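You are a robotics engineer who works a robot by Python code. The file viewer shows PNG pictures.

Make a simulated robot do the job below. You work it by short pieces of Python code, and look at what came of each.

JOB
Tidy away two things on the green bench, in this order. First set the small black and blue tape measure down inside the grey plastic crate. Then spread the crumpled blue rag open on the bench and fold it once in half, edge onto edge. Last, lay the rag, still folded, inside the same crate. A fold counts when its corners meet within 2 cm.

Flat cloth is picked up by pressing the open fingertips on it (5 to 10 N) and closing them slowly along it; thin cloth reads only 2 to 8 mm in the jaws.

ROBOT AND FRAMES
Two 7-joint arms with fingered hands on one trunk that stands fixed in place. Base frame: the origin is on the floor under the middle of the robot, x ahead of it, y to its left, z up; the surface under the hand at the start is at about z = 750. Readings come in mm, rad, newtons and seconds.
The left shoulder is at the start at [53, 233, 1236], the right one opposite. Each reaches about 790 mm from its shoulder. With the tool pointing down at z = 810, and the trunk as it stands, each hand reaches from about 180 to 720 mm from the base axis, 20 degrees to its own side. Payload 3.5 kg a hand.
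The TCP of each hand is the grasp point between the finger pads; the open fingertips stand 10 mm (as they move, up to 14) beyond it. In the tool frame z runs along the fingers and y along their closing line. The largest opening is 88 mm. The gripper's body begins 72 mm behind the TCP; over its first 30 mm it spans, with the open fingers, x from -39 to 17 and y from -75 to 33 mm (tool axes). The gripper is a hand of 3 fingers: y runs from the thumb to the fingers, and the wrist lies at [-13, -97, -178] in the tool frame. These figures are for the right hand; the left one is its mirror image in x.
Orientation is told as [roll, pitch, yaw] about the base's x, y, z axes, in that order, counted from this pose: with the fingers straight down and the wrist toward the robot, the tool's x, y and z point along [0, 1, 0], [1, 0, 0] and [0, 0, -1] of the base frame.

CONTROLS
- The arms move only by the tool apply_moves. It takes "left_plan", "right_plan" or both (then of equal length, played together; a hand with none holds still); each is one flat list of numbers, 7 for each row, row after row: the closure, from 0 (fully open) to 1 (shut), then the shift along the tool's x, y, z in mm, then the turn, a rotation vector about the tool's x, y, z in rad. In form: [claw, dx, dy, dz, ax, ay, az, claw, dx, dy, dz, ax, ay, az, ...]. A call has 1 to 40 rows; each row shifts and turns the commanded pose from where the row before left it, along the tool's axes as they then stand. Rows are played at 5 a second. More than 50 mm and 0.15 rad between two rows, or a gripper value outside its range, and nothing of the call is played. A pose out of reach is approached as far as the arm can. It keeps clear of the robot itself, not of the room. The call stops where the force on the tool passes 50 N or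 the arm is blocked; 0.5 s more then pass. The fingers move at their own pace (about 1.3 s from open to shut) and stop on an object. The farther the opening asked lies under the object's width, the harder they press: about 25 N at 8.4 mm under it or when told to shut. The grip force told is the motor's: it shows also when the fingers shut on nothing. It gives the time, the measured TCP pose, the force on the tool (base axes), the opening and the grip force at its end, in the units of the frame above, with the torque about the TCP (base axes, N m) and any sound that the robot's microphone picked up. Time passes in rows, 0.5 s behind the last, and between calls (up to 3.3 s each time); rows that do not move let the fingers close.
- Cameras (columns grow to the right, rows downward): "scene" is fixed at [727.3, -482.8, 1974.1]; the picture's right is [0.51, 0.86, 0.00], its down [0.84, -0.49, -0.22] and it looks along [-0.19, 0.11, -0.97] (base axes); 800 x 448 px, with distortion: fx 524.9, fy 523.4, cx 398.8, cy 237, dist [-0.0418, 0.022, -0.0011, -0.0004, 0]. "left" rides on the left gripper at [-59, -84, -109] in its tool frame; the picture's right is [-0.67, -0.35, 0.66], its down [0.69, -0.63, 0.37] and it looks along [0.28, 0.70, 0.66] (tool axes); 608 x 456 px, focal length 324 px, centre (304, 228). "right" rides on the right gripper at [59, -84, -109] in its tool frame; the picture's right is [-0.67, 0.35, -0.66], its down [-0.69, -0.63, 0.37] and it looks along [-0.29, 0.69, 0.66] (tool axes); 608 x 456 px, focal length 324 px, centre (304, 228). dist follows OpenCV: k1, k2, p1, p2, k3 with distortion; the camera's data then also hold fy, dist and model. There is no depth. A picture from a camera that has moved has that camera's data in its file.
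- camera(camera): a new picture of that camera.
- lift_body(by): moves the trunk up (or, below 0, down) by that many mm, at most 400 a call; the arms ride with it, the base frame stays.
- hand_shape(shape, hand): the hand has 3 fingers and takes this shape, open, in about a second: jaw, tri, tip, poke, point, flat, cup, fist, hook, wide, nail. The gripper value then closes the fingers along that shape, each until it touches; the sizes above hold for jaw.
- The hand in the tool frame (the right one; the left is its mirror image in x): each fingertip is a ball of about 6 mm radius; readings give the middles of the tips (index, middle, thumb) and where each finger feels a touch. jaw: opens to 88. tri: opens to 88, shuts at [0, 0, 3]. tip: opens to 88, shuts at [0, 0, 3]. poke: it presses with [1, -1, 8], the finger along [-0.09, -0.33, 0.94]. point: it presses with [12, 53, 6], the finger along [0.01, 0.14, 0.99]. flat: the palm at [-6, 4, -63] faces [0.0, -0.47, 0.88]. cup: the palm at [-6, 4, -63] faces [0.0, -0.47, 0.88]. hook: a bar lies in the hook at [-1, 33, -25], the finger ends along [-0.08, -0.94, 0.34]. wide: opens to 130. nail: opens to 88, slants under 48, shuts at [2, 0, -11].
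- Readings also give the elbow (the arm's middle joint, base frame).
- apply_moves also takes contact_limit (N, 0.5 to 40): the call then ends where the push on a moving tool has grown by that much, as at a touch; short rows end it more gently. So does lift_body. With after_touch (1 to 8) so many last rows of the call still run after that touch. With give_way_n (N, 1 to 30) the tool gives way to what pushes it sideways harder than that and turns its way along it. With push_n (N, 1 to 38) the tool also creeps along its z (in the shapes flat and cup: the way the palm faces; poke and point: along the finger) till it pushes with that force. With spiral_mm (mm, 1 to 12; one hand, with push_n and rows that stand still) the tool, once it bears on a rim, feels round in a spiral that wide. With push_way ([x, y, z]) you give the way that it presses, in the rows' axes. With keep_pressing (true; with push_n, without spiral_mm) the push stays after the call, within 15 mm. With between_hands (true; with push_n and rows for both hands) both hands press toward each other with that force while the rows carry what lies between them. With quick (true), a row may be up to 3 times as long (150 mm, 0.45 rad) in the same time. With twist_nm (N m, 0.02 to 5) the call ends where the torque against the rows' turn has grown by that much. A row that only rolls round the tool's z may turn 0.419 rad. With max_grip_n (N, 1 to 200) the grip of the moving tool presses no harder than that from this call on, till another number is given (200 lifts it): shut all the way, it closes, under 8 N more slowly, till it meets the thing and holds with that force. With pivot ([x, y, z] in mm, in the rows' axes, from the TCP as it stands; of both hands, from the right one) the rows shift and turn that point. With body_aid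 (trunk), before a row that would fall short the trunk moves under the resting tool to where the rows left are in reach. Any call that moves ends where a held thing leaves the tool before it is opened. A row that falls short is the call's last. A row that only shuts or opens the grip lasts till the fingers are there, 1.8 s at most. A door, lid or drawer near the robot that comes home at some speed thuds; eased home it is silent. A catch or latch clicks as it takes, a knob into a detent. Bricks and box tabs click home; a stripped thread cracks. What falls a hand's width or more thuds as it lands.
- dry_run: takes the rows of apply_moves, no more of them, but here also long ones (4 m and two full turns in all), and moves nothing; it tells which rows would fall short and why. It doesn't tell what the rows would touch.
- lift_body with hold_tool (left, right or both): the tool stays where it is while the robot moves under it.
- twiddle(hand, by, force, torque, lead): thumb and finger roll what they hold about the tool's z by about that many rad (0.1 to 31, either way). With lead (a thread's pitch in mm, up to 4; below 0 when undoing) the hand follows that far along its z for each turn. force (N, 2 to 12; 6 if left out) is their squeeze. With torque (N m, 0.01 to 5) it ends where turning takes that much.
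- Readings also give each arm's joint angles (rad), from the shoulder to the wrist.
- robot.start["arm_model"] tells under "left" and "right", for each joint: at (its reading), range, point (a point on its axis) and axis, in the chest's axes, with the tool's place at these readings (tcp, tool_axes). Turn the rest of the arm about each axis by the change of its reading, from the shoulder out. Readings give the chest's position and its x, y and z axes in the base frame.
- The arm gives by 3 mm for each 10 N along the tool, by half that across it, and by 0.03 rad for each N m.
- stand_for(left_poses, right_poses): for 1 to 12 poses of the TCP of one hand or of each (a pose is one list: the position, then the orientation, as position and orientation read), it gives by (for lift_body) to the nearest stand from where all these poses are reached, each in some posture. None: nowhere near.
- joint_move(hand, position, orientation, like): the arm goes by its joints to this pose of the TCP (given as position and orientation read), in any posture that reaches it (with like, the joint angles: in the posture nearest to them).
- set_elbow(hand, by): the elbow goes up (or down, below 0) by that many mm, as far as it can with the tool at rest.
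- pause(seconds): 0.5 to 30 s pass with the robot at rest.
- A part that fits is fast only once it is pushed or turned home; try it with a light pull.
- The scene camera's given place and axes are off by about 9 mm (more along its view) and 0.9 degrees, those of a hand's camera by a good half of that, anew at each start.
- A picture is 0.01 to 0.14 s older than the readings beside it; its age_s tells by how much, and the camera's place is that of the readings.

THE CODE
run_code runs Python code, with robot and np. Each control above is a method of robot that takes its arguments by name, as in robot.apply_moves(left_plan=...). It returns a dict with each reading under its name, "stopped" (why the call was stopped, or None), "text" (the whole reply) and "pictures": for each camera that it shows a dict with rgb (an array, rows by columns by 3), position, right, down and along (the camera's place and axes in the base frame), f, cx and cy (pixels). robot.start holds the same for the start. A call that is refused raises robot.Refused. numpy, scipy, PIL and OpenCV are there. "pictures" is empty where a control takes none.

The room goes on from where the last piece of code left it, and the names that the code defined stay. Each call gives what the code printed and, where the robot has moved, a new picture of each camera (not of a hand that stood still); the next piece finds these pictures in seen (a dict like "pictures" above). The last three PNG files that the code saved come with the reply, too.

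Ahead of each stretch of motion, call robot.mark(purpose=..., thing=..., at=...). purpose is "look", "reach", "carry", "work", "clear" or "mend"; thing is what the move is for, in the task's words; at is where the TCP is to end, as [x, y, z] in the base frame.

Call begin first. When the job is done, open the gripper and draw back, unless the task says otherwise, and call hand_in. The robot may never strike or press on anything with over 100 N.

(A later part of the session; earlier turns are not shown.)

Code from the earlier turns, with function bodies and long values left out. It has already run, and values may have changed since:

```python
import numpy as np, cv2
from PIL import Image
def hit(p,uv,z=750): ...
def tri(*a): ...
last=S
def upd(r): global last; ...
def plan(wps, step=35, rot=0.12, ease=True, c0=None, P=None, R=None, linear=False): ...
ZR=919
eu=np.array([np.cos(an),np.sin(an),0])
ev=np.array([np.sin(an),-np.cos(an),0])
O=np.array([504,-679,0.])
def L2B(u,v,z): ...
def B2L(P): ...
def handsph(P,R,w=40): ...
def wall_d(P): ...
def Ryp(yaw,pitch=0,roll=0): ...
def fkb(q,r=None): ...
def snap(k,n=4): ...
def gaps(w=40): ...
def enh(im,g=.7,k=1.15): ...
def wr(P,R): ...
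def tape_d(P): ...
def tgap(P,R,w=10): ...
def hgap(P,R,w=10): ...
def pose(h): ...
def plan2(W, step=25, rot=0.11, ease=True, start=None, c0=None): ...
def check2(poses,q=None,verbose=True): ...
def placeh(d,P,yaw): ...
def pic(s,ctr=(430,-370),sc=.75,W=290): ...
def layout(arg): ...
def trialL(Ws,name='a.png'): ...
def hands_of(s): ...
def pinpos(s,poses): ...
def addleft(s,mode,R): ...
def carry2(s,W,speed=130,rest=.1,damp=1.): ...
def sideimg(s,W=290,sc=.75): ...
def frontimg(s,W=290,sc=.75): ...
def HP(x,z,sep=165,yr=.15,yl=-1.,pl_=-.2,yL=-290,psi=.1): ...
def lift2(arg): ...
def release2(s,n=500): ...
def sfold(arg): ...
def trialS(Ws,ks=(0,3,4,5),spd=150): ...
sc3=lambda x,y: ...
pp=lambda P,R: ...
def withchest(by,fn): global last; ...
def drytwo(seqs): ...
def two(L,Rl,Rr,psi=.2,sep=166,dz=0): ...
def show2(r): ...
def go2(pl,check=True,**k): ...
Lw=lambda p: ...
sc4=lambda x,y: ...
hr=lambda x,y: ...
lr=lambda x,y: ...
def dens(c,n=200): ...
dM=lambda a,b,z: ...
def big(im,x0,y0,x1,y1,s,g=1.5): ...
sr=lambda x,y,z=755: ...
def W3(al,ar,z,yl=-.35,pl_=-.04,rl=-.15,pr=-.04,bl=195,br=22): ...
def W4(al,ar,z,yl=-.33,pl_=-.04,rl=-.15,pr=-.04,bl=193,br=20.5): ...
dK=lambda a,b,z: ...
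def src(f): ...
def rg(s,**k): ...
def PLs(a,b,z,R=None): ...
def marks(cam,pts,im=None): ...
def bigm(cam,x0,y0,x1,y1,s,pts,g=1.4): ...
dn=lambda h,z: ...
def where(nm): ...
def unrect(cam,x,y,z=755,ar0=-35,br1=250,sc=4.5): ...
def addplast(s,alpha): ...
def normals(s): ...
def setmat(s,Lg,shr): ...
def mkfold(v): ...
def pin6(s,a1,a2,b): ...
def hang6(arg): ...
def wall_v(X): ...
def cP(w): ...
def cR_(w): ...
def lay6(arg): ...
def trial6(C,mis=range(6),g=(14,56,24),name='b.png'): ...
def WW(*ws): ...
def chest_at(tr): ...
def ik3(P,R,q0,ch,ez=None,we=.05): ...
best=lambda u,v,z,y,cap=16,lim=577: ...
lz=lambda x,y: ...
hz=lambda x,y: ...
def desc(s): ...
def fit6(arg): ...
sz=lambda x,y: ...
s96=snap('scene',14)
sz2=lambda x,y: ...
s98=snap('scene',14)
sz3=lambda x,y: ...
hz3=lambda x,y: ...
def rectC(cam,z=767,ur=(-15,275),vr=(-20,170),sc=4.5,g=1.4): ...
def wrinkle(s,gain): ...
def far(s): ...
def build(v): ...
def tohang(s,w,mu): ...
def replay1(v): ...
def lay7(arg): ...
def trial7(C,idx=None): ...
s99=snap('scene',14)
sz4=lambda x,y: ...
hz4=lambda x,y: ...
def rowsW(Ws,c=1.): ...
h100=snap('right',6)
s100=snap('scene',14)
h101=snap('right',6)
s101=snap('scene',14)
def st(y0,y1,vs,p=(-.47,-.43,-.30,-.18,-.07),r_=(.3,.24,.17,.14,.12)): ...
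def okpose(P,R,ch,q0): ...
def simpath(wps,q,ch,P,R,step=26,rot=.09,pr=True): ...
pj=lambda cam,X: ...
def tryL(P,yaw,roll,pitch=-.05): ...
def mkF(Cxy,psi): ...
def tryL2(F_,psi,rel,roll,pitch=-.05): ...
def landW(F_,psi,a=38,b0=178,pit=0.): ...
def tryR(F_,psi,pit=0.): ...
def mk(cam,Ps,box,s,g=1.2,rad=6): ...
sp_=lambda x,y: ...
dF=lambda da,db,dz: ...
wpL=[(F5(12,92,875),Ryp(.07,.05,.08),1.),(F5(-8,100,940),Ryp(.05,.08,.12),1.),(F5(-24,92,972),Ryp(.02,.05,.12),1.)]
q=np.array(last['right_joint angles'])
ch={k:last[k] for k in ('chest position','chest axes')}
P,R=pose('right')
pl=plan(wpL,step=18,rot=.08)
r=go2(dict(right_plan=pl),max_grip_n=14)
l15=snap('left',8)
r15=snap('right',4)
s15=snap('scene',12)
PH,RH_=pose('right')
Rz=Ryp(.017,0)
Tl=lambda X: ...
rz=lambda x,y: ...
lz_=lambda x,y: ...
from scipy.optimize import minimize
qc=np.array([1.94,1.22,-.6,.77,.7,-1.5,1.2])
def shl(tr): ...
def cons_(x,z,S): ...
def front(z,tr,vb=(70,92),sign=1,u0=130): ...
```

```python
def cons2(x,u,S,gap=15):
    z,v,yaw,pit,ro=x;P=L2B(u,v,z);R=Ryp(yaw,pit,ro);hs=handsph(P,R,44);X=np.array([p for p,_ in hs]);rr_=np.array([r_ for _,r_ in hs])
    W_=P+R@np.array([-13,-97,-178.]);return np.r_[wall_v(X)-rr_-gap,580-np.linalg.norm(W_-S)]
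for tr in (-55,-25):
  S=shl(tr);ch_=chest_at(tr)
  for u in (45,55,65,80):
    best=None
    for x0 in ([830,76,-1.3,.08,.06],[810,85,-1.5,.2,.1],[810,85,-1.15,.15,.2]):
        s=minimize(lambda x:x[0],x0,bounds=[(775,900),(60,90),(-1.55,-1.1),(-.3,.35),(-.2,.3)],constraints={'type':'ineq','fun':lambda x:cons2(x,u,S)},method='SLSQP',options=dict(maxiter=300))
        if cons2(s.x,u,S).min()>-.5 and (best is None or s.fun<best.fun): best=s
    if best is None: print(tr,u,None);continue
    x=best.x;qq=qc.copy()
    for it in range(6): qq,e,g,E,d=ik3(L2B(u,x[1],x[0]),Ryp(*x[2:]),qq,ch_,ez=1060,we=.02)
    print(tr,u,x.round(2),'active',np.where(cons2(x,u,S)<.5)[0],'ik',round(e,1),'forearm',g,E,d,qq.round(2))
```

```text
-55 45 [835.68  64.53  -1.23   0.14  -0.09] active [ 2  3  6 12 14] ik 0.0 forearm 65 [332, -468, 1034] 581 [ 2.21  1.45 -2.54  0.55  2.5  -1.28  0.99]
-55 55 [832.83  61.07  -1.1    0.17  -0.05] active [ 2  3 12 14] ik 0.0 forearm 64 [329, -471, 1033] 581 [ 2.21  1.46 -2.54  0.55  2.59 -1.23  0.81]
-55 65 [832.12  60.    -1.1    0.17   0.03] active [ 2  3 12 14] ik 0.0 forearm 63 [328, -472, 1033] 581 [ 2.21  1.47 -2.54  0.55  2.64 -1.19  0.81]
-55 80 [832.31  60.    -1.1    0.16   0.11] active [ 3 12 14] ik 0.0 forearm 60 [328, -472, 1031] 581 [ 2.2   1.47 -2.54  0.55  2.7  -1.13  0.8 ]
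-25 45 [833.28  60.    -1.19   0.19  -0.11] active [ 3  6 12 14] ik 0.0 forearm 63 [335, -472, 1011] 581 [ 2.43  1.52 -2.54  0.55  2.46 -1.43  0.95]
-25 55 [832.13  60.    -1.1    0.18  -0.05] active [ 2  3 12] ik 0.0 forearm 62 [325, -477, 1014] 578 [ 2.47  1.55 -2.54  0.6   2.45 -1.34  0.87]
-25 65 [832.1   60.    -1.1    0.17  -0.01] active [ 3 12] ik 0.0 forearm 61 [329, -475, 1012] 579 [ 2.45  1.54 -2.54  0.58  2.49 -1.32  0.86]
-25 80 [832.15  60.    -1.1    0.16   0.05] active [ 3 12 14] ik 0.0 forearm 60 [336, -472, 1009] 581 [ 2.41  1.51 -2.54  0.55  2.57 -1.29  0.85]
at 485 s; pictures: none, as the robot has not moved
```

```python
q=np.array(last['right_joint angles']);ch={k:last[k] for k in ('chest position','chest axes')};P,R=pose('right');sh=fkb(q)[2][1]
wpC=[((480,-432,1090),Ryp(-.17,-.18,.08),1.),(L2B(105,-115,1143),Ryp(-.5,-.4,.05),1.),(L2B(135,-10,1146),Ryp(-.75,-.5,.05),1.),(L2B(152,55,1130),Ryp(-.95,-.58,.12),1.),(L2B(178,76,1040),Ryp(-1.27,-.53,.28),1.)]
Lw_=[((376,-145,970),Ryp(-.42,-.05,-.04),.25),((400,-85,1015),Ryp(-.42,-.06,0),.15),((445,-10,1028),Ryp(-.38,-.06,0),.05),((495,70,1030),Ryp(-.27,-.07,0),0.),((520,110,1030),Ryp(-.2,-.08,0),0.)]
W=[dict(left=(np.array(l[0],float),l[1],l[2]),right=(np.array(r_[0],float),r_[1],1.)) for l,r_ in zip(Lw_,wpC)]
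plC=plan2(W,step=22,rot=.075,c0={'left':.3,'right':1.});print(len(plC['right_plan'])//7)
o,qq=check2(plan2.poses);PS=plan2.poses['right']
print([round(wr(*p)) for p in PS][-10:]);print(robot.dry_run(**plC)['text'][:400])
hem=np.array([[64,30,171],[10,-51,179],[35,-15,180]],float)
def hemgap(P,R):
    yaw=np.arctan2(-R[0,0],R[1,0]);Rz=Ryp(yaw,0);X=P+hem@Rz.T;return round(wall_v(X).min())
print('hem',[hemgap(*p) for p in PS])
ch55=chest_at(-55);sh=shl(-55)
Wland=[(183,80,957,-1.32,-.40,.3),(181,81,937,-1.33,-.34,.29),(167,81,913,-1.33,-.26,.26),(143,81,886,-1.32,-.15,.21),(112,80,860,-1.31,-.04,.15),(86,77,846,-1.3,.04,.09),(63,74,840,-1.28,.09,.04)]
wl=[(L2B(*w[:3]),Ryp(*w[3:]),1.) for w in Wland]
q0=qq['right'].copy()
for it in range(3): q0,e,g,E,d=ik3(L2B(178,76,970),wpC[-1][1],q0,ch55)
print(q0.round(2),E,d);simpath(wl,q0,ch55,L2B(178,76,970),wpC[-1][1],step=14,rot=.06);print(gaps(14),[round(wr(*p)) for p in plan.poses],[tgap(*p,40) for p in plan.poses][-4:])
```

```text
28
ik,Lpress,Robst,LR [(0, 63, 136, 74), (0, 62, 142, 76), (0, 60, 149, 79), (0, 59, 148, 83), (0, 57, 146, 88), (0, 56, 145, 94), (0, 54, 145, 100), (0, 52, 142, 107), (0, 50, 140, 115), (0, 48, 141, 123), (0, 48, 144, 131), (0, 49, 150, 140), (0, 51, 158, 150), (0, 54, 168, 160), (0, 61, 182, 173), (0, 69, 198, 189), (0, 79, 209, 206), (0, 92, 208, 223), (0, 108, 207, 241), (0, 127, 206, 260), (0, 148, 204, 281), (0, 168, 201, 301), (0, 184, 197, 317), (0, 191, 190, 329), (0, 196, 176, 341), (0, 201, 156, 350), (0, 205, 134, 357), (0, 206, 123, 360)] 
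 elbows {'left': [340.0, 417.0, 1145.0], 'right': [331.0, -448.0, 1075.0]} {'left': [1.98, 1.21, -1.11, 2.1, 1.87, -1.74, 1.72], 'right': [1.61, 1.25, -0.9, 0.58, 0.79, -1.08, 1.48]}
[527, 538, 548, 557, 563, 568, 572, 575, 578, 579]
every row is in reach
left fingertips at the last pose, as now bent (base frame): [[555.0, 99.0, 1029.0], [557.0, 113.0, 1029.0], [483.0, 119.0, 1024.0]]
right fingertips at the last pose, as now bent (base frame): [[705.0, -709.0, 1045.0], [692.0, -715.0, 1041.0], [697.0, -700.0, 1039.0]]
hem [301, 294, 285, 275, 264, 253, 241, 227, 213, 197, 179, 159, 138, 118, 98, 78, 63, 54, 47, 46, 43, 39, 37, 33, 30, 30, 24, 22]
[ 1.61  1.49 -0.82  0.92  0.9  -1.25  1.59] [321, -487, 988] 552
 n 17 err 0.0 press 231 wall 55 margin 0.51 hand 18 elbow [[328, -482, 988], [351, -466, 982], [339, -476, 974], [321, -489, 970]] ([318, -491, 970], 580) [ 1.47  1.47 -0.65  0.57  1.47 -1.61  1.22]
[62, 61, 59, 50, 42, 36, 32, 29, 26, 23, 20, 19, 18, 18, 19, 19, 19] [555, 563, 570, 573, 575, 575, 575, 576, 577, 577, 578, 578, 579, 580, 580, 579, 579] [11, 10, 11, 11]
at 485 s; pictures: scene
```

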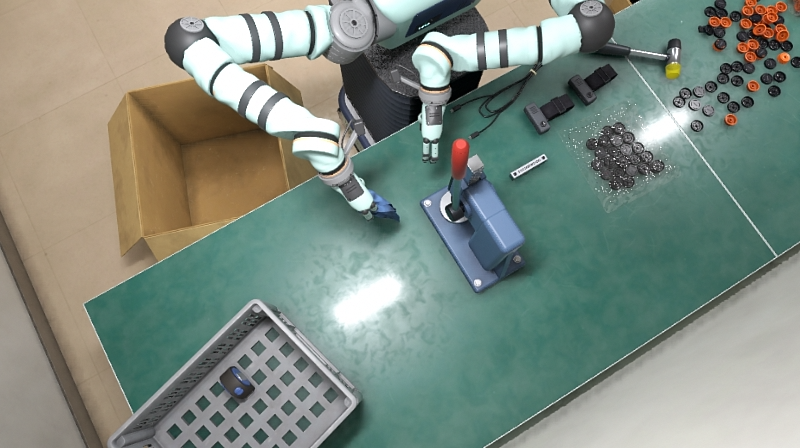

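```python
robot.mark(purpose='carry',thing='blue rag',at=[float(x) for x in L2B(63,74,840)])
r=go2(plC,max_grip_n=14)
print(B2L(pose('right')[0]),last['trunk travel left (down, up)'])
r=robot.lift_body(by=-70);upd(r);show2(r);print(B2L(pose('right')[0]),last['trunk travel left (down, up)'])
sh=fkb(np.array(last['right_joint angles']))[2][1];print(sh)
r16=snap('right',3);r16=snap('right',6);s16=snap('scene',14)
Image.fromarray(big(s16['rgb'],260,358,360,448,11,1.3)).save('b.png')
Image.fromarray(big(r16['rgb'],0,156,400,456,3,1.6)).save('a.png')
```

```text
t 491.0 stopped None
  left P [519.0, 110.7, 1028.9] o [-0.001, -0.084, -0.196] F [0.6, -0.3, -0.6] w 85.2 g 0.1 elbow [333.4, 417.4, 1147.9] q [1.98, 1.22, -1.11, 2.12, 1.87, -1.73, 1.73]
  right P [699.6, -705.5, 1042.8] o [0.281, -0.534, -1.266] F [-0.4, 0.7, -0.7] w 8.0 g 14.1 elbow [328.7, -452.4, 1075.1] q [1.59, 1.24, -0.82, 0.58, 0.73, -1.09, 1.46]
[ 181.54   77.49 1042.8 ] [-125.0, 329.0]
t 492.8 stopped None
  left P [517.6, 111.4, 962.2] o [0.001, -0.084, -0.198] F [-0.4, -0.3, -0.3] w 85.2 g 0.1 elbow [356.0, 423.0, 1082.0] q [2.25, 1.31, -1.14, 2.21, 2.0, -1.79, 1.82]
  right P [695.2, -705.0, 974.1] o [0.282, -0.533, -1.27] F [0.5, -0.2, -0.3] w 8.0 g 13.8 elbow [349.3, -465.4, 931.4] q [1.4, 1.23, -0.03, 0.91, 0.48, -1.38, 1.3]
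[177.43  75.84 974.1 ] [-55.0, 399.0]
[ 156.34 -234.76  945.04]
at 496 s; pictures: scene, right, left, b.png, a.png
```

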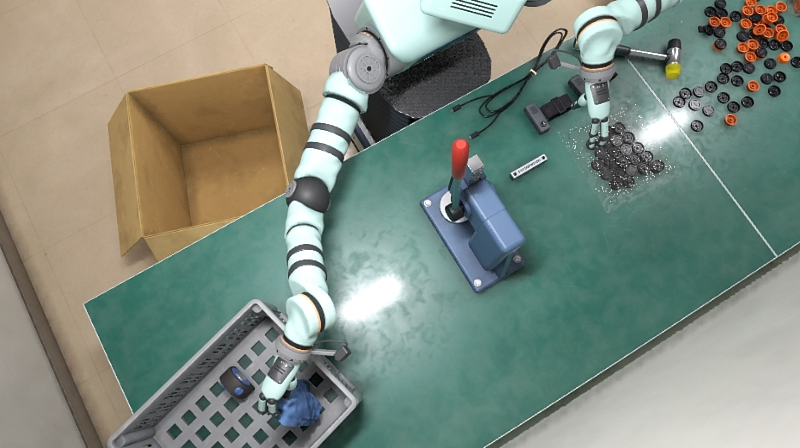

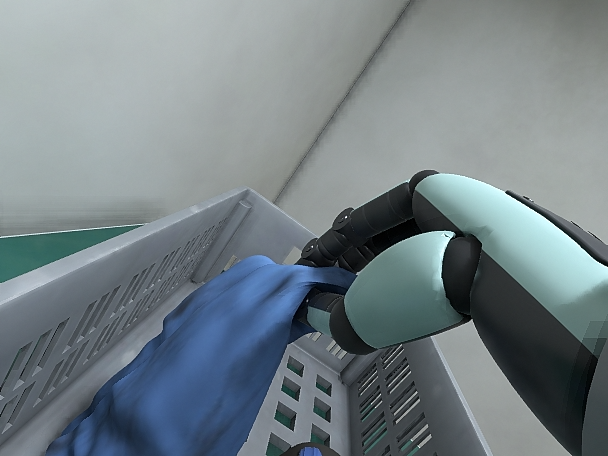

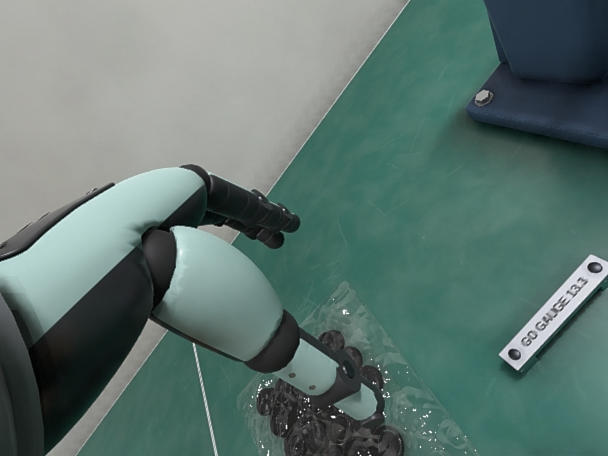

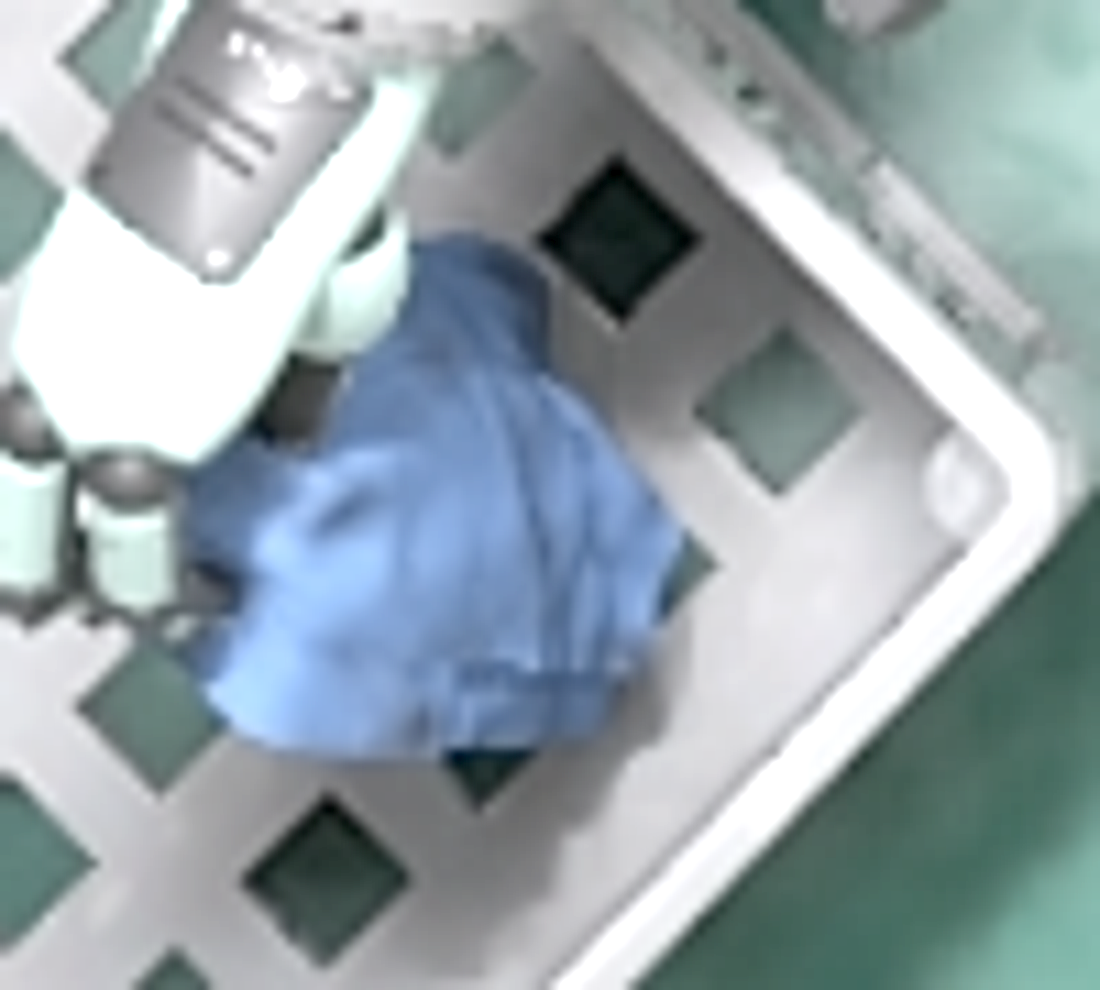

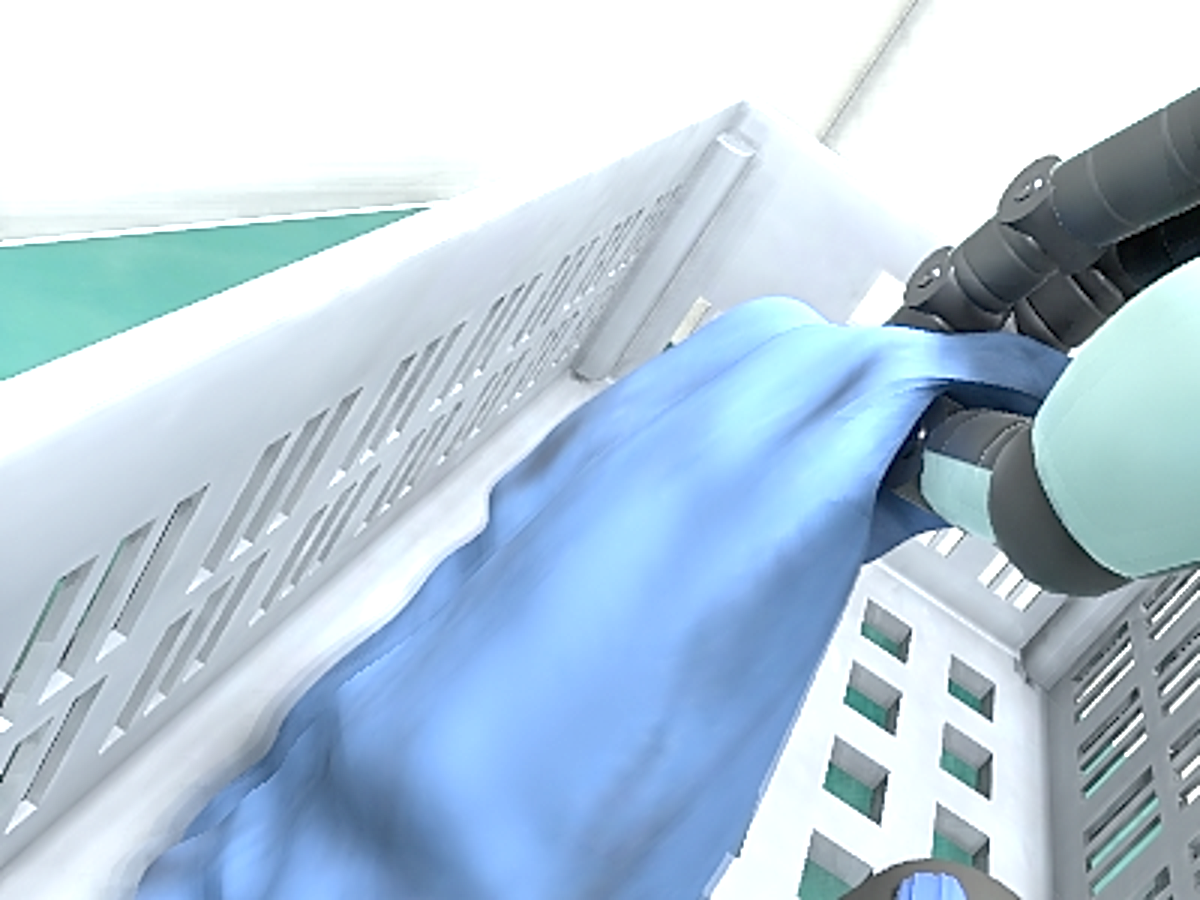

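```python
sz5=lambda x,y:(260+x/11-.5,358+y/11-.5)
for nm,p in (('crease',(460,237)),('cr2',(545,280)),('valley',(550,370)),('ridge',(685,535)),('D?',(635,675)),('edge',(590,740)),('shoulder',(205,690))):
    print(nm,[B2L(hit(s16,sz5(*p),z)).round().tolist() for z in (790,805,850,950)])
q=np.array(last['right_joint angles']);ch={k:last[k] for k in ('chest position','chest axes')};P,R=pose('right')
simpath(wl,q,ch,P,R,step=14,rot=.06);print(gaps(14),[round(wr(*p)) for p in plan.poses])
pl=plan(wl,step=14,rot=.06);print(robot.dry_run(right_plan=pl)['text'][:400])
for ez in (980,1020):
    qa=q.copy()
    for it in range(25): qa,e,g,E,d=ik3(P,R,qa,ch,ez=ez,we=.05)
    print(ez,E);simpath(wl,qa,ch,P,R,step=14,rot=.06)
```

```text
crease [[155.0, 41.0, 790.0], [156.0, 39.0, 805.0], [161.0, 32.0, 850.0], [170.0, 18.0, 950.0]]
cr2 [[173.0, 35.0, 790.0], [174.0, 33.0, 805.0], [178.0, 26.0, 850.0], [186.0, 12.0, 950.0]]
valley [[186.0, 46.0, 790.0], [187.0, 44.0, 805.0], [190.0, 37.0, 850.0], [197.0, 22.0, 950.0]]
ridge [[228.0, 50.0, 790.0], [229.0, 47.0, 805.0], [230.0, 41.0, 850.0], [234.0, 25.0, 950.0]]
D? [[240.0, 75.0, 790.0], [240.0, 73.0, 805.0], [242.0, 65.0, 850.0], [244.0, 47.0, 950.0]]
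edge [[243.0, 90.0, 790.0], [243.0, 87.0, 805.0], [244.0, 79.0, 850.0], [246.0, 60.0, 950.0]]
shoulder [[181.0, 136.0, 790.0], [183.0, 133.0, 805.0], [186.0, 122.0, 850.0], [193.0, 100.0, 950.0]]
 n 17 err 0.0 press 206 wall 50 margin 0.48 hand 18 elbow [[357, -461, 939], [372, -447, 953], [360, -458, 947], [344, -472, 943]] ([342, -474, 942], 581) [ 1.4   1.26  0.18  0.54  0.79 -1.76  1.1 ]
[65, 63, 59, 50, 43, 37, 32, 29, 26, 23, 20, 19, 18, 18, 19, 19, 19] [559, 567, 573, 576, 579, 578, 578, 579, 580, 580, 581, 581, 582, 582, 582, 582, 581]
every row is in reach
right fingertips at the last pose, as now bent (base frame): [[594.0, -738.0, 835.0], [580.0, -742.0, 835.0], [586.0, -730.0, 838.0]]
980 [325, -484, 980]
 n 17 err 0.0 press 226 wall 54 margin 0.48 hand 18 elbow [[331, -480, 981], [354, -462, 977], [343, -472, 969], [326, -485, 966]] ([323, -487, 966], 581) [ 1.44  1.43 -0.5   0.54  1.35 -1.63  1.2 ]
1020 [315, -483, 1020]
 n 17 err 0.0 press 231 wall 59 margin 0.5 hand 18 elbow [[321, -479, 1020], [346, -464, 1006], [336, -474, 996], [319, -486, 991]] ([316, -488, 992], 581) [ 1.66  1.52 -1.19  0.55  1.74 -1.47  1.21]
at 496 s; pictures: scene
```

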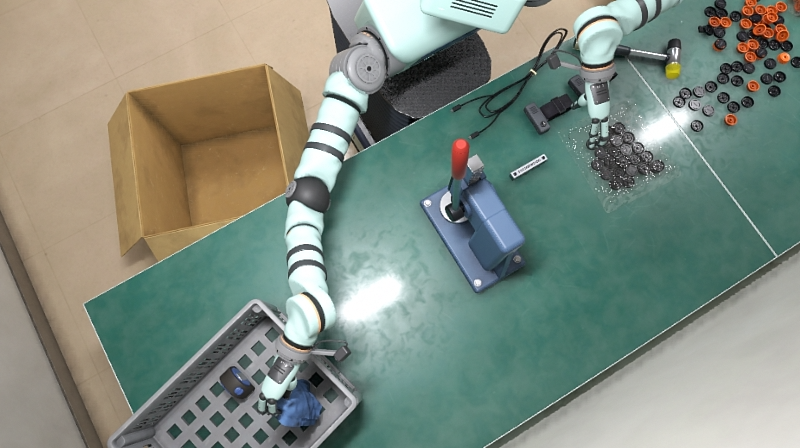

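```python
a_=[rectC(s,z=z,ur=(-15,285),vr=(-20,170),sc=2.2,g=1.2) for s,z in ((s96,795),(s99,790),(s16,800),(s98,768),(s100,768),(s101,768))]
Image.fromarray(np.vstack([np.hstack(a_[0:2]),np.hstack(a_[2:4]),np.hstack(a_[4:6])])).save('a.png')
Image.fromarray(np.hstack([enh(h100['rgb']),enh(h101['rgb'])])).save('b.png')
```

```text
at 496 s; pictures: a.png, b.png
```

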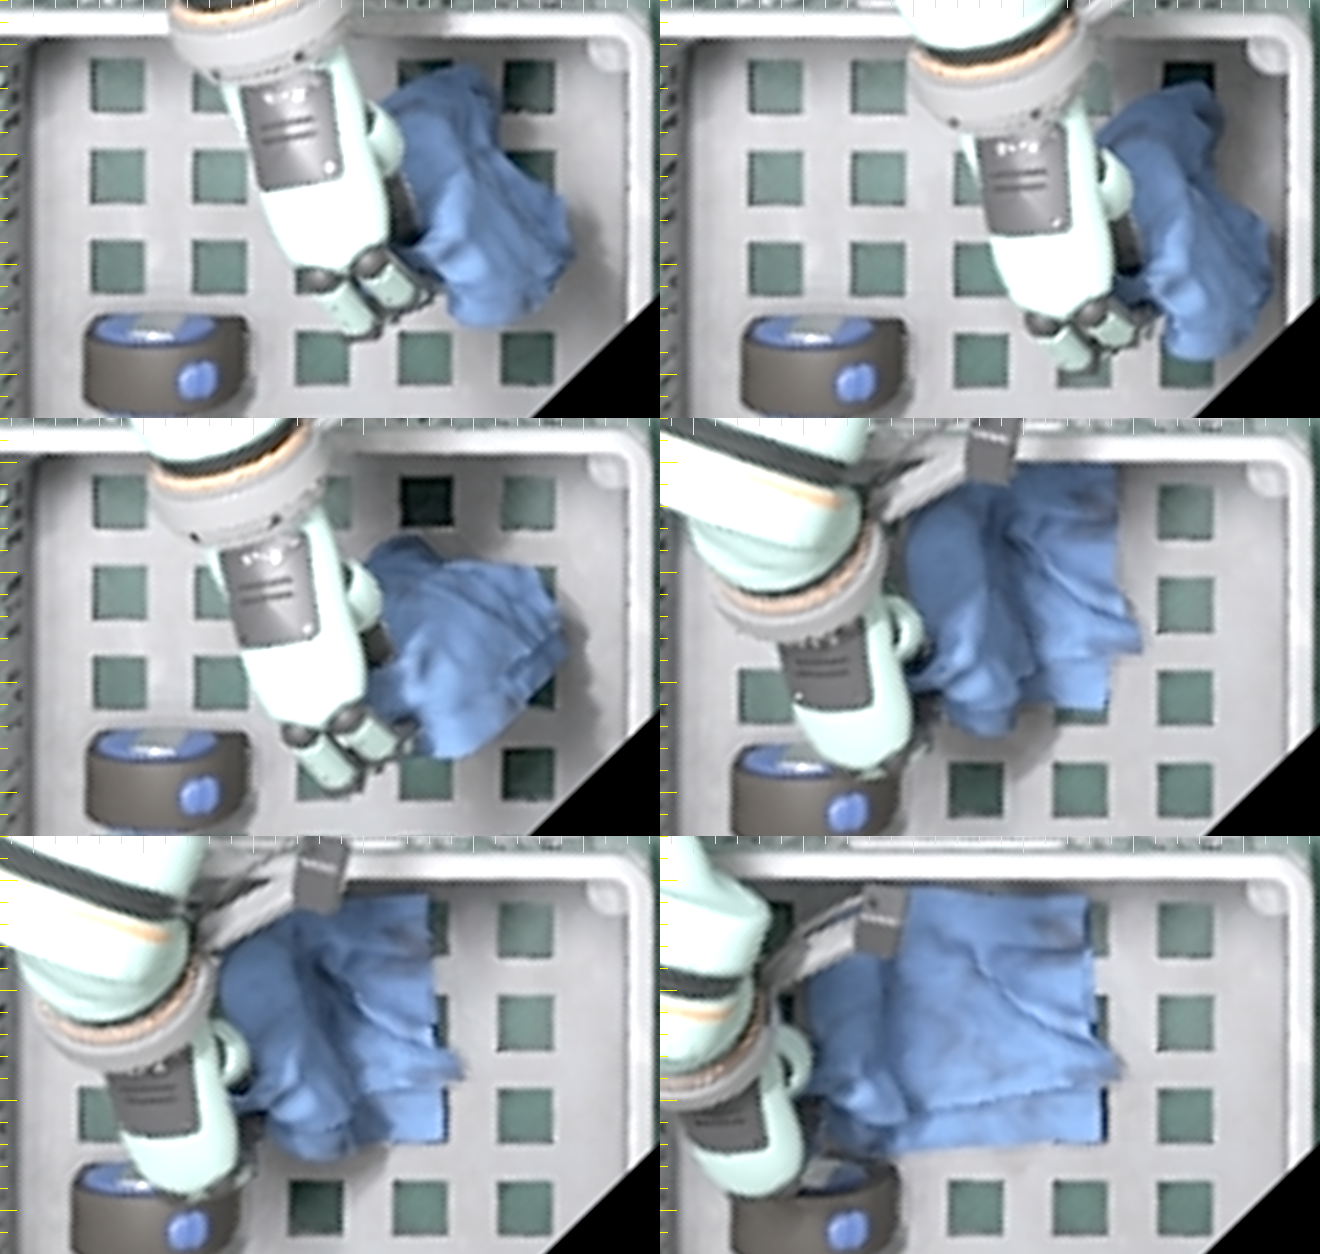

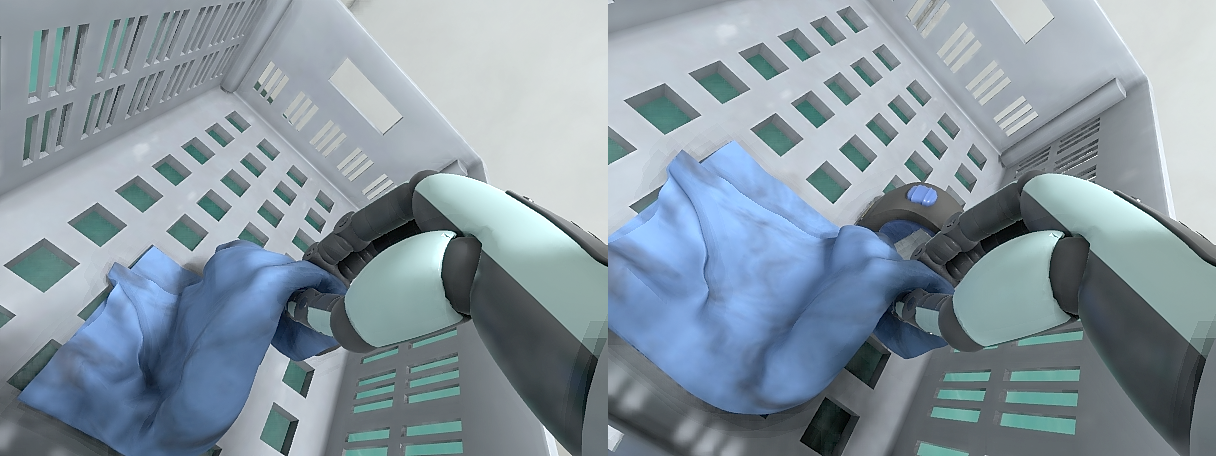

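```python
def hang(u,v,yaw,pit,ro):
    d=-1.3-yaw;Rm=np.array([[np.cos(d),-np.sin(d)],[np.sin(d),np.cos(d)]]);dp=pit-.053
    cr=np.array([u,v])+Rm@[10+45*(ro-.12)+50*dp,-51-19*dp];D_=np.array([u,v])+Rm@[64+45*(ro-.12)+14*dp,30+51*dp];return cr,D_,np.arctan2(D_[0]-cr[0],D_[1]-cr[1])
def minpitch(u,v,z,yaw,ro,S,lim=583):
    for pit in np.arange(.25,-.75,-.01):
        if np.linalg.norm(L2B(u,v,z)+Ryp(yaw,pit,ro)@np.array([-13,-97,-178.])-S)<lim: return round(pit,2)
off=sh-shl(-55);print(off)
for tr in (-55,-15):
    S=shl(tr)+off;print(tr,S.round())
    for u in (200,185,170):
      for yaw in (-1.4,-1.6,-1.8):
        for ro in (.3,.45):
            v=72;pit=minpitch(u,v,942,yaw,ro,S)
            if pit is None: continue
            cr,D_,tw=hang(u,v,yaw,pit,ro);print('  ',u,yaw,ro,'pitch',pit,'cr',cr.round(),'D',D_.round(),'twist',round(tw,2),'gap',hgap(L2B(u,v,942),Ryp(yaw,pit,ro))[0])
```

```text
[-4.77 -2.42 -7.76]
-55 [ 156. -235.  945.]
   200 -1.4 0.3 pitch -0.37 cr [201.  29.] D [265.  87.] twist 0.83 gap 44
   200 -1.4 0.45 pitch -0.23 cr [215.  28.] D [273.  95.] twist 0.71 gap 50
   200 -1.6 0.3 pitch -0.57 cr [199.  31.] D [261.  89.] twist 0.82 gap 30
   200 -1.6 0.45 pitch -0.31 cr [219.  32.] D [267. 105.] twist 0.58 gap 44
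   200 -1.8 0.45 pitch -0.67 cr [208.  34.] D [264.  99.] twist 0.71 gap 21
   185 -1.4 0.3 pitch -0.29 cr [190.  28.] D [251.  91.] twist 0.76 gap 49
   185 -1.4 0.45 pitch -0.16 cr [204.  27.] D [259.  99.] twist 0.65 gap 55
   185 -1.6 0.3 pitch -0.43 cr [192.  30.] D [246.  96.] twist 0.69 gap 39
   185 -1.6 0.45 pitch -0.22 cr [209.  32.] D [252. 110.] twist 0.5 gap 50
   185 -1.8 0.45 pitch -0.43 cr [206.  36.] D [246. 111.] twist 0.49 gap 36
   170 -1.4 0.3 pitch -0.22 cr [179.  27.] D [236.  95.] twist 0.7 gap 54
   170 -1.4 0.45 pitch -0.1 cr [192.  26.] D [244. 102.] twist 0.6 gap 59
   170 -1.6 0.3 pitch -0.33 cr [182.  30.] D [231. 102.] twist 0.6 gap 46
   170 -1.6 0.45 pitch -0.13 cr [199.  31.] D [237. 114.] twist 0.43 gap 56
   170 -1.8 0.3 pitch -0.69 cr [171.  30.] D [228.  95.] twist 0.73 gap 22
   170 -1.8 0.45 pitch -0.28 cr [199.  37.] D [229. 119.] twist 0.35 gap 46
-15 [ 180. -235.  890.]
   200 -1.4 0.3 pitch -0.33 cr [203.  28.] D [265.  89.] twist 0.8 gap 46
   200 -1.4 0.45 pitch -0.21 cr [216.  27.] D [273.  96.] twist 0.69 gap 52
   200 -1.6 0.3 pitch -0.47 cr [204.  30.] D [261.  94.] twist 0.72 gap 36
   200 -1.6 0.45 pitch -0.27 cr [222.  32.] D [267. 107.] twist 0.54 gap 47
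   200 -1.8 0.45 pitch -0.47 cr [219.  35.] D [261. 109.] twist 0.52 gap 34
   185 -1.4 0.3 pitch -0.27 cr [191.  28.] D [251.  92.] twist 0.74 gap 50
   185 -1.4 0.45 pitch -0.15 cr [204.  27.] D [259.  99.] twist 0.64 gap 56
   185 -1.6 0.3 pitch -0.37 cr [195.  30.] D [246. 100.] twist 0.63 gap 43
   185 -1.6 0.45 pitch -0.19 cr [211.  31.] D [252. 111.] twist 0.48 gap 52
   185 -1.8 0.3 pitch -0.67 cr [187.  31.] D [243.  96.] twist 0.71 gap 24
   185 -1.8 0.45 pitch -0.34 cr [210.  36.] D [245. 116.] twist 0.41 gap 42
   170 -1.4 0.3 pitch -0.21 cr [180.  27.] D [236.  95.] twist 0.69 gap 54
   170 -1.4 0.45 pitch -0.1 cr [192.  26.] D [244. 102.] twist 0.6 gap 59
   170 -1.6 0.3 pitch -0.29 cr [184.  30.] D [231. 104.] twist 0.56 gap 49
   170 -1.6 0.45 pitch -0.12 cr [200.  31.] D [237. 115.] twist 0.42 gap 56
   170 -1.8 0.3 pitch -0.52 cr [180.  32.] D [226. 103.] twist 0.57 gap 34
   170 -1.8 0.45 pitch -0.22 cr [202.  37.] D [228. 122.] twist 0.3 gap 50
at 496 s; pictures: none, as the robot has not moved
```

```python
Wland=[(178,73,962,-1.62,-.22,.48),(176,73,935,-1.62,-.17,.48),(160,74,912,-1.59,-.13,.44),(136,75,887,-1.52,-.07,.36),(108,76,863,-1.43,-.01,.25),(84,76,848,-1.35,.04,.14),(63,74,840,-1.28,.085,.04)]
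wl=[(L2B(*w[:3]),Ryp(*w[3:]),1.) for w in Wland]
print([round(wr(*w[:2])) for w in wl])
simpath(wl,q,ch,P,R,step=14,rot=.06);print(gaps(14),[round(wr(*p)) for p in plan.poses])
pl=plan(wl,step=14,rot=.06);t=robot.dry_run(right_plan=pl)['text'];print(t[:400])
if 'every row is in reach' in t and min(gaps(14))>=15:
    pl=plan(wl[:1],step=10,rot=.06)
    r=go2(dict(right_plan=pl),max_grip_n=14);print(B2L(pose('right')[0]),last['trunk travel left (down, up)'])
    r17=snap('right',3);r17=snap('right',6);s17=snap('scene',14)
    Image.fromarray(np.vstack([rectC(s17,z=795,ur=(-15,285),vr=(-20,170),sc=3.6,g=1.2),rectC(r17,z=795,ur=(-15,285),vr=(-20,170),sc=3.6,g=1.6)])).save('b.png')
    Image.fromarray(big(r17['rgb'],0,156,400,456,3,1.4)).save('a.png')
```

```text
[580, 578, 573, 571, 573, 577, 580]
 n 23 err 0.0 press 193 wall 49 margin 0.52 hand 15 elbow [[355, -463, 935], [377, -443, 957], [378, -441, 952], [354, -463, 928], [343, -473, 935]] ([342, -474, 939], 581) [ 1.39  1.25  0.22  0.55  0.76 -1.76  1.1 ]
[65, 67, 68, 69, 69, 69, 69, 69, 64, 50, 41, 34, 29, 26, 21, 18, 16, 15, 16, 17, 18, 19, 19] [556, 559, 562, 566, 569, 572, 576, 579, 580, 578, 577, 574, 572, 571, 571, 571, 572, 573, 575, 577, 578, 580, 580]
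every row is in reach
right fingertips at the last pose, as now bent (base frame): [[595.0, -738.0, 835.0], [580.0, -742.0, 834.0], [586.0, -729.0, 838.0]]
t 498.6 stopped None
  left P [519.4, 111.1, 960.1] o [0.001, -0.081, -0.199] F [0.5, -0.6, -0.4] w 85.2 g 0.0 elbow [355.5, 425.4, 1077.1] q [2.24, 1.31, -1.15, 2.21, 2.0, -1.78, 1.82]
  right P [698.2, -703.3, 959.2] o [0.474, -0.226, -1.619] F [0.2, -0.1, -0.7] w 8.0 g 14.1 elbow [382.5, -434.6, 971.4] q [1.67, 1.14, 0.0, 0.59, 0.37, -1.52, 1.61]
[180.77  75.   959.2 ] [-55.0, 399.0]
at 500 s; pictures: scene, right, b.png, a.png
```

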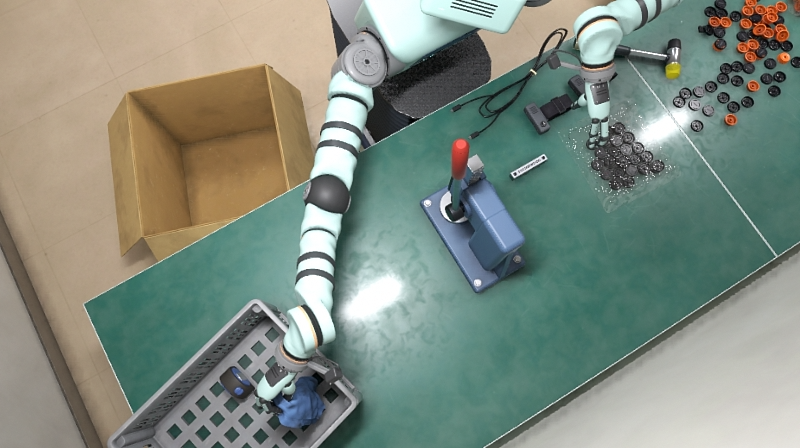

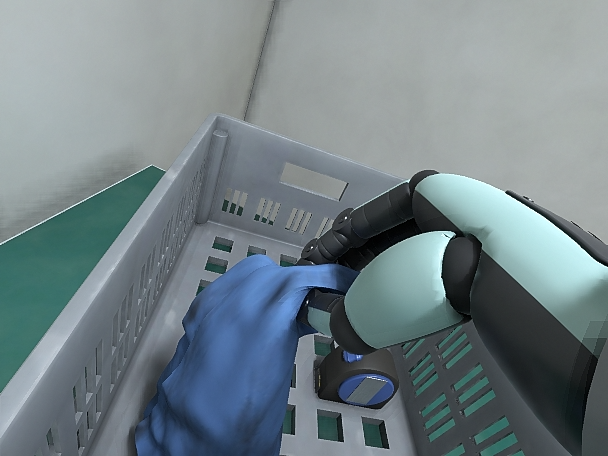

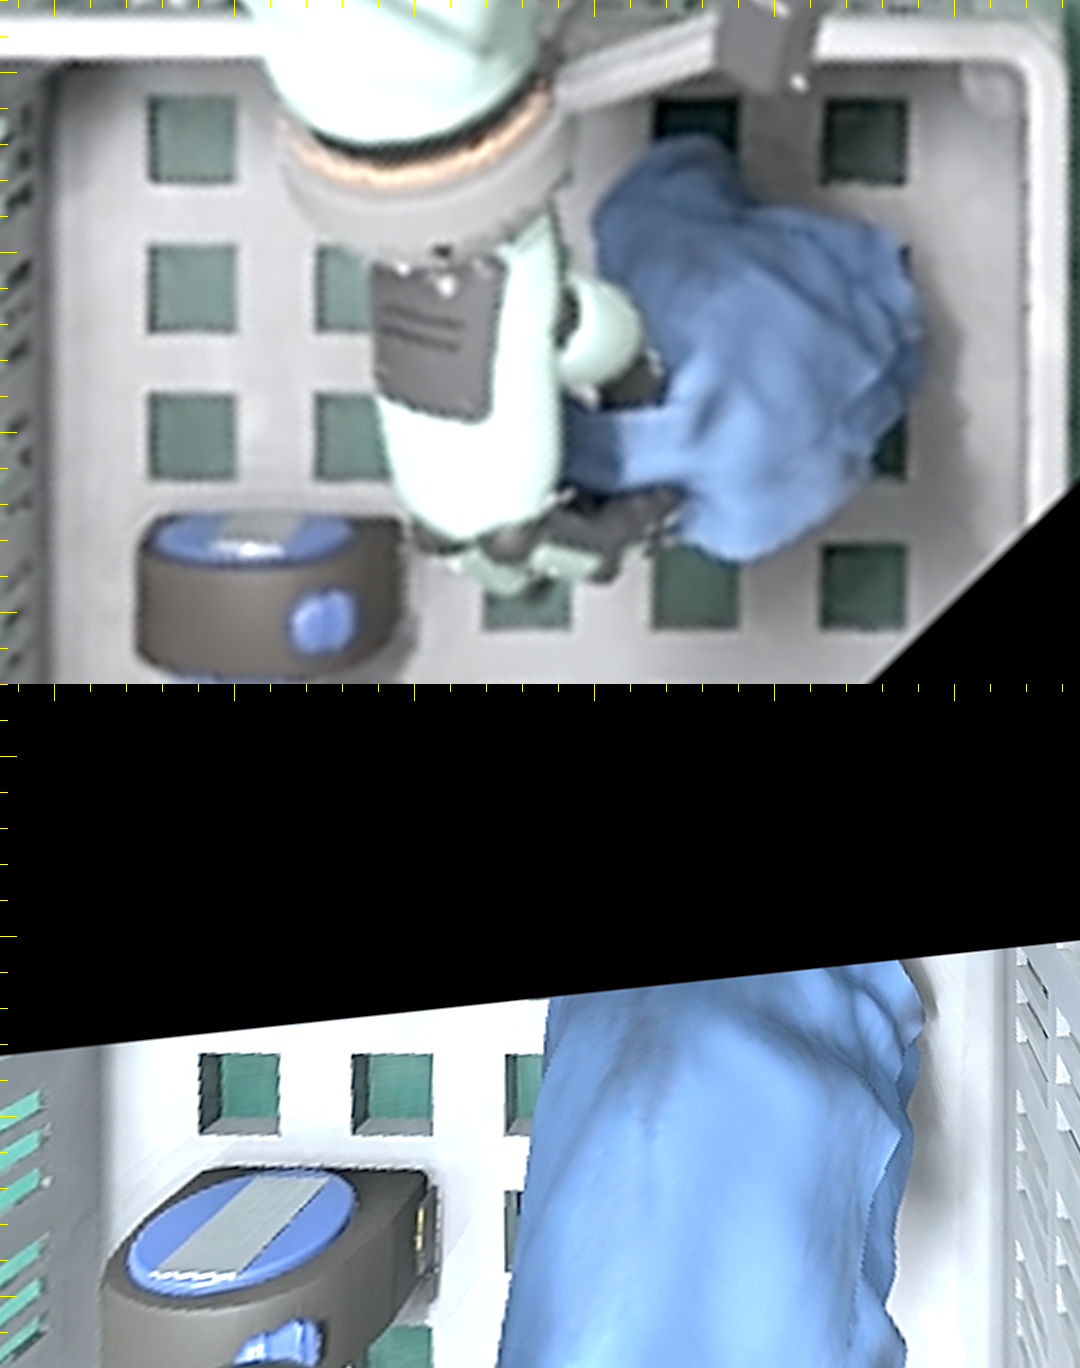

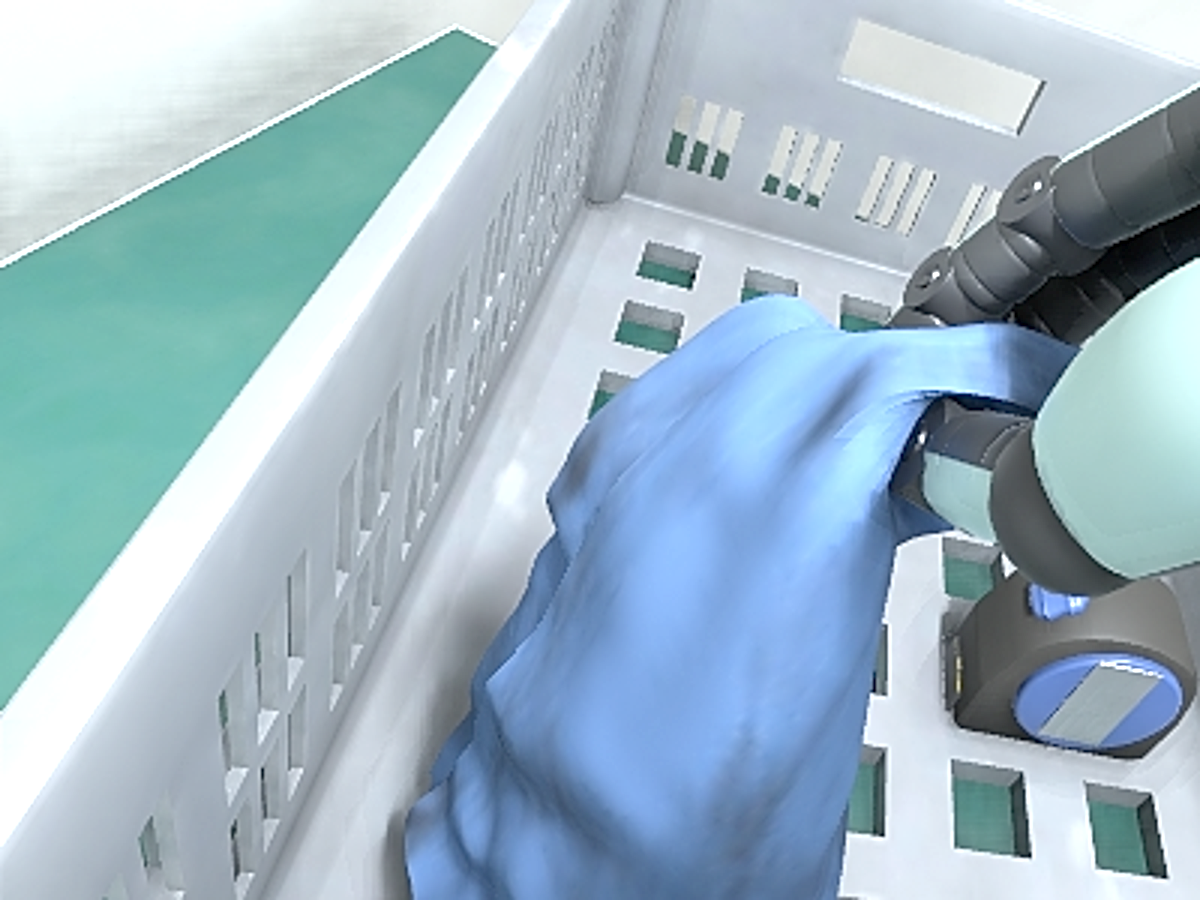

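```python
uC=lambda cam,x,y,z=795,sc=3.6:pj(cam,L2B(-15+x/sc,-20+y/sc,z))
for ps in ((925,330),(918,305),(915,370)):
    X,e=tri((s17,uC(s17,*ps)),(r17,(408/3-.5,156+820/3-.5)));print(ps,B2L(X).round(),e)
sh=fkb(np.array(last['right_joint angles']))[2][1];print(sh)
for u in (200,207,214):
    print(u,[(yaw,ro,minpitch(u,76,945,yaw,ro,sh,581)) for yaw in (-1.5,-1.6,-1.7) for ro in (.4,.5,.6)])
Image.fromarray(np.hstack([big(s17['rgb'],270,368,350,440,10,1.4),cv2.resize(big(r17['rgb'],100,336,220,456,6,1.7),(720,720))])).save('a.png')
```

```text
(925, 330) [242.  72. 794.] [0.2, 0.2]
(918, 305) [240.  61. 823.] [1.1, 1.1]
(915, 370) [242.  87. 759.] [3.8, 3.8]
[ 159.11 -233.08  949.32]
200 [(-1.5, 0.4, np.float64(-0.35)), (-1.5, 0.5, np.float64(-0.24)), (-1.5, 0.6, np.float64(-0.13)), (-1.6, 0.4, np.float64(-0.43)), (-1.6, 0.5, np.float64(-0.28)), (-1.6, 0.6, np.float64(-0.15)), (-1.7, 0.4, np.float64(-0.59)), (-1.7, 0.5, np.float64(-0.37)), (-1.7, 0.6, np.float64(-0.19))]
207 [(-1.5, 0.4, np.float64(-0.39)), (-1.5, 0.5, np.float64(-0.28)), (-1.5, 0.6, np.float64(-0.17)), (-1.6, 0.4, np.float64(-0.49)), (-1.6, 0.5, np.float64(-0.33)), (-1.6, 0.6, np.float64(-0.19)), (-1.7, 0.4, np.float64(-0.7)), (-1.7, 0.5, np.float64(-0.44)), (-1.7, 0.6, np.float64(-0.25))]
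214 [(-1.5, 0.4, np.float64(-0.44)), (-1.5, 0.5, np.float64(-0.32)), (-1.5, 0.6, np.float64(-0.21)), (-1.6, 0.4, np.float64(-0.56)), (-1.6, 0.5, np.float64(-0.39)), (-1.6, 0.6, np.float64(-0.24)), (-1.7, 0.4, None), (-1.7, 0.5, np.float64(-0.52)), (-1.7, 0.6, np.float64(-0.31))]
at 500 s; pictures: a.png
```

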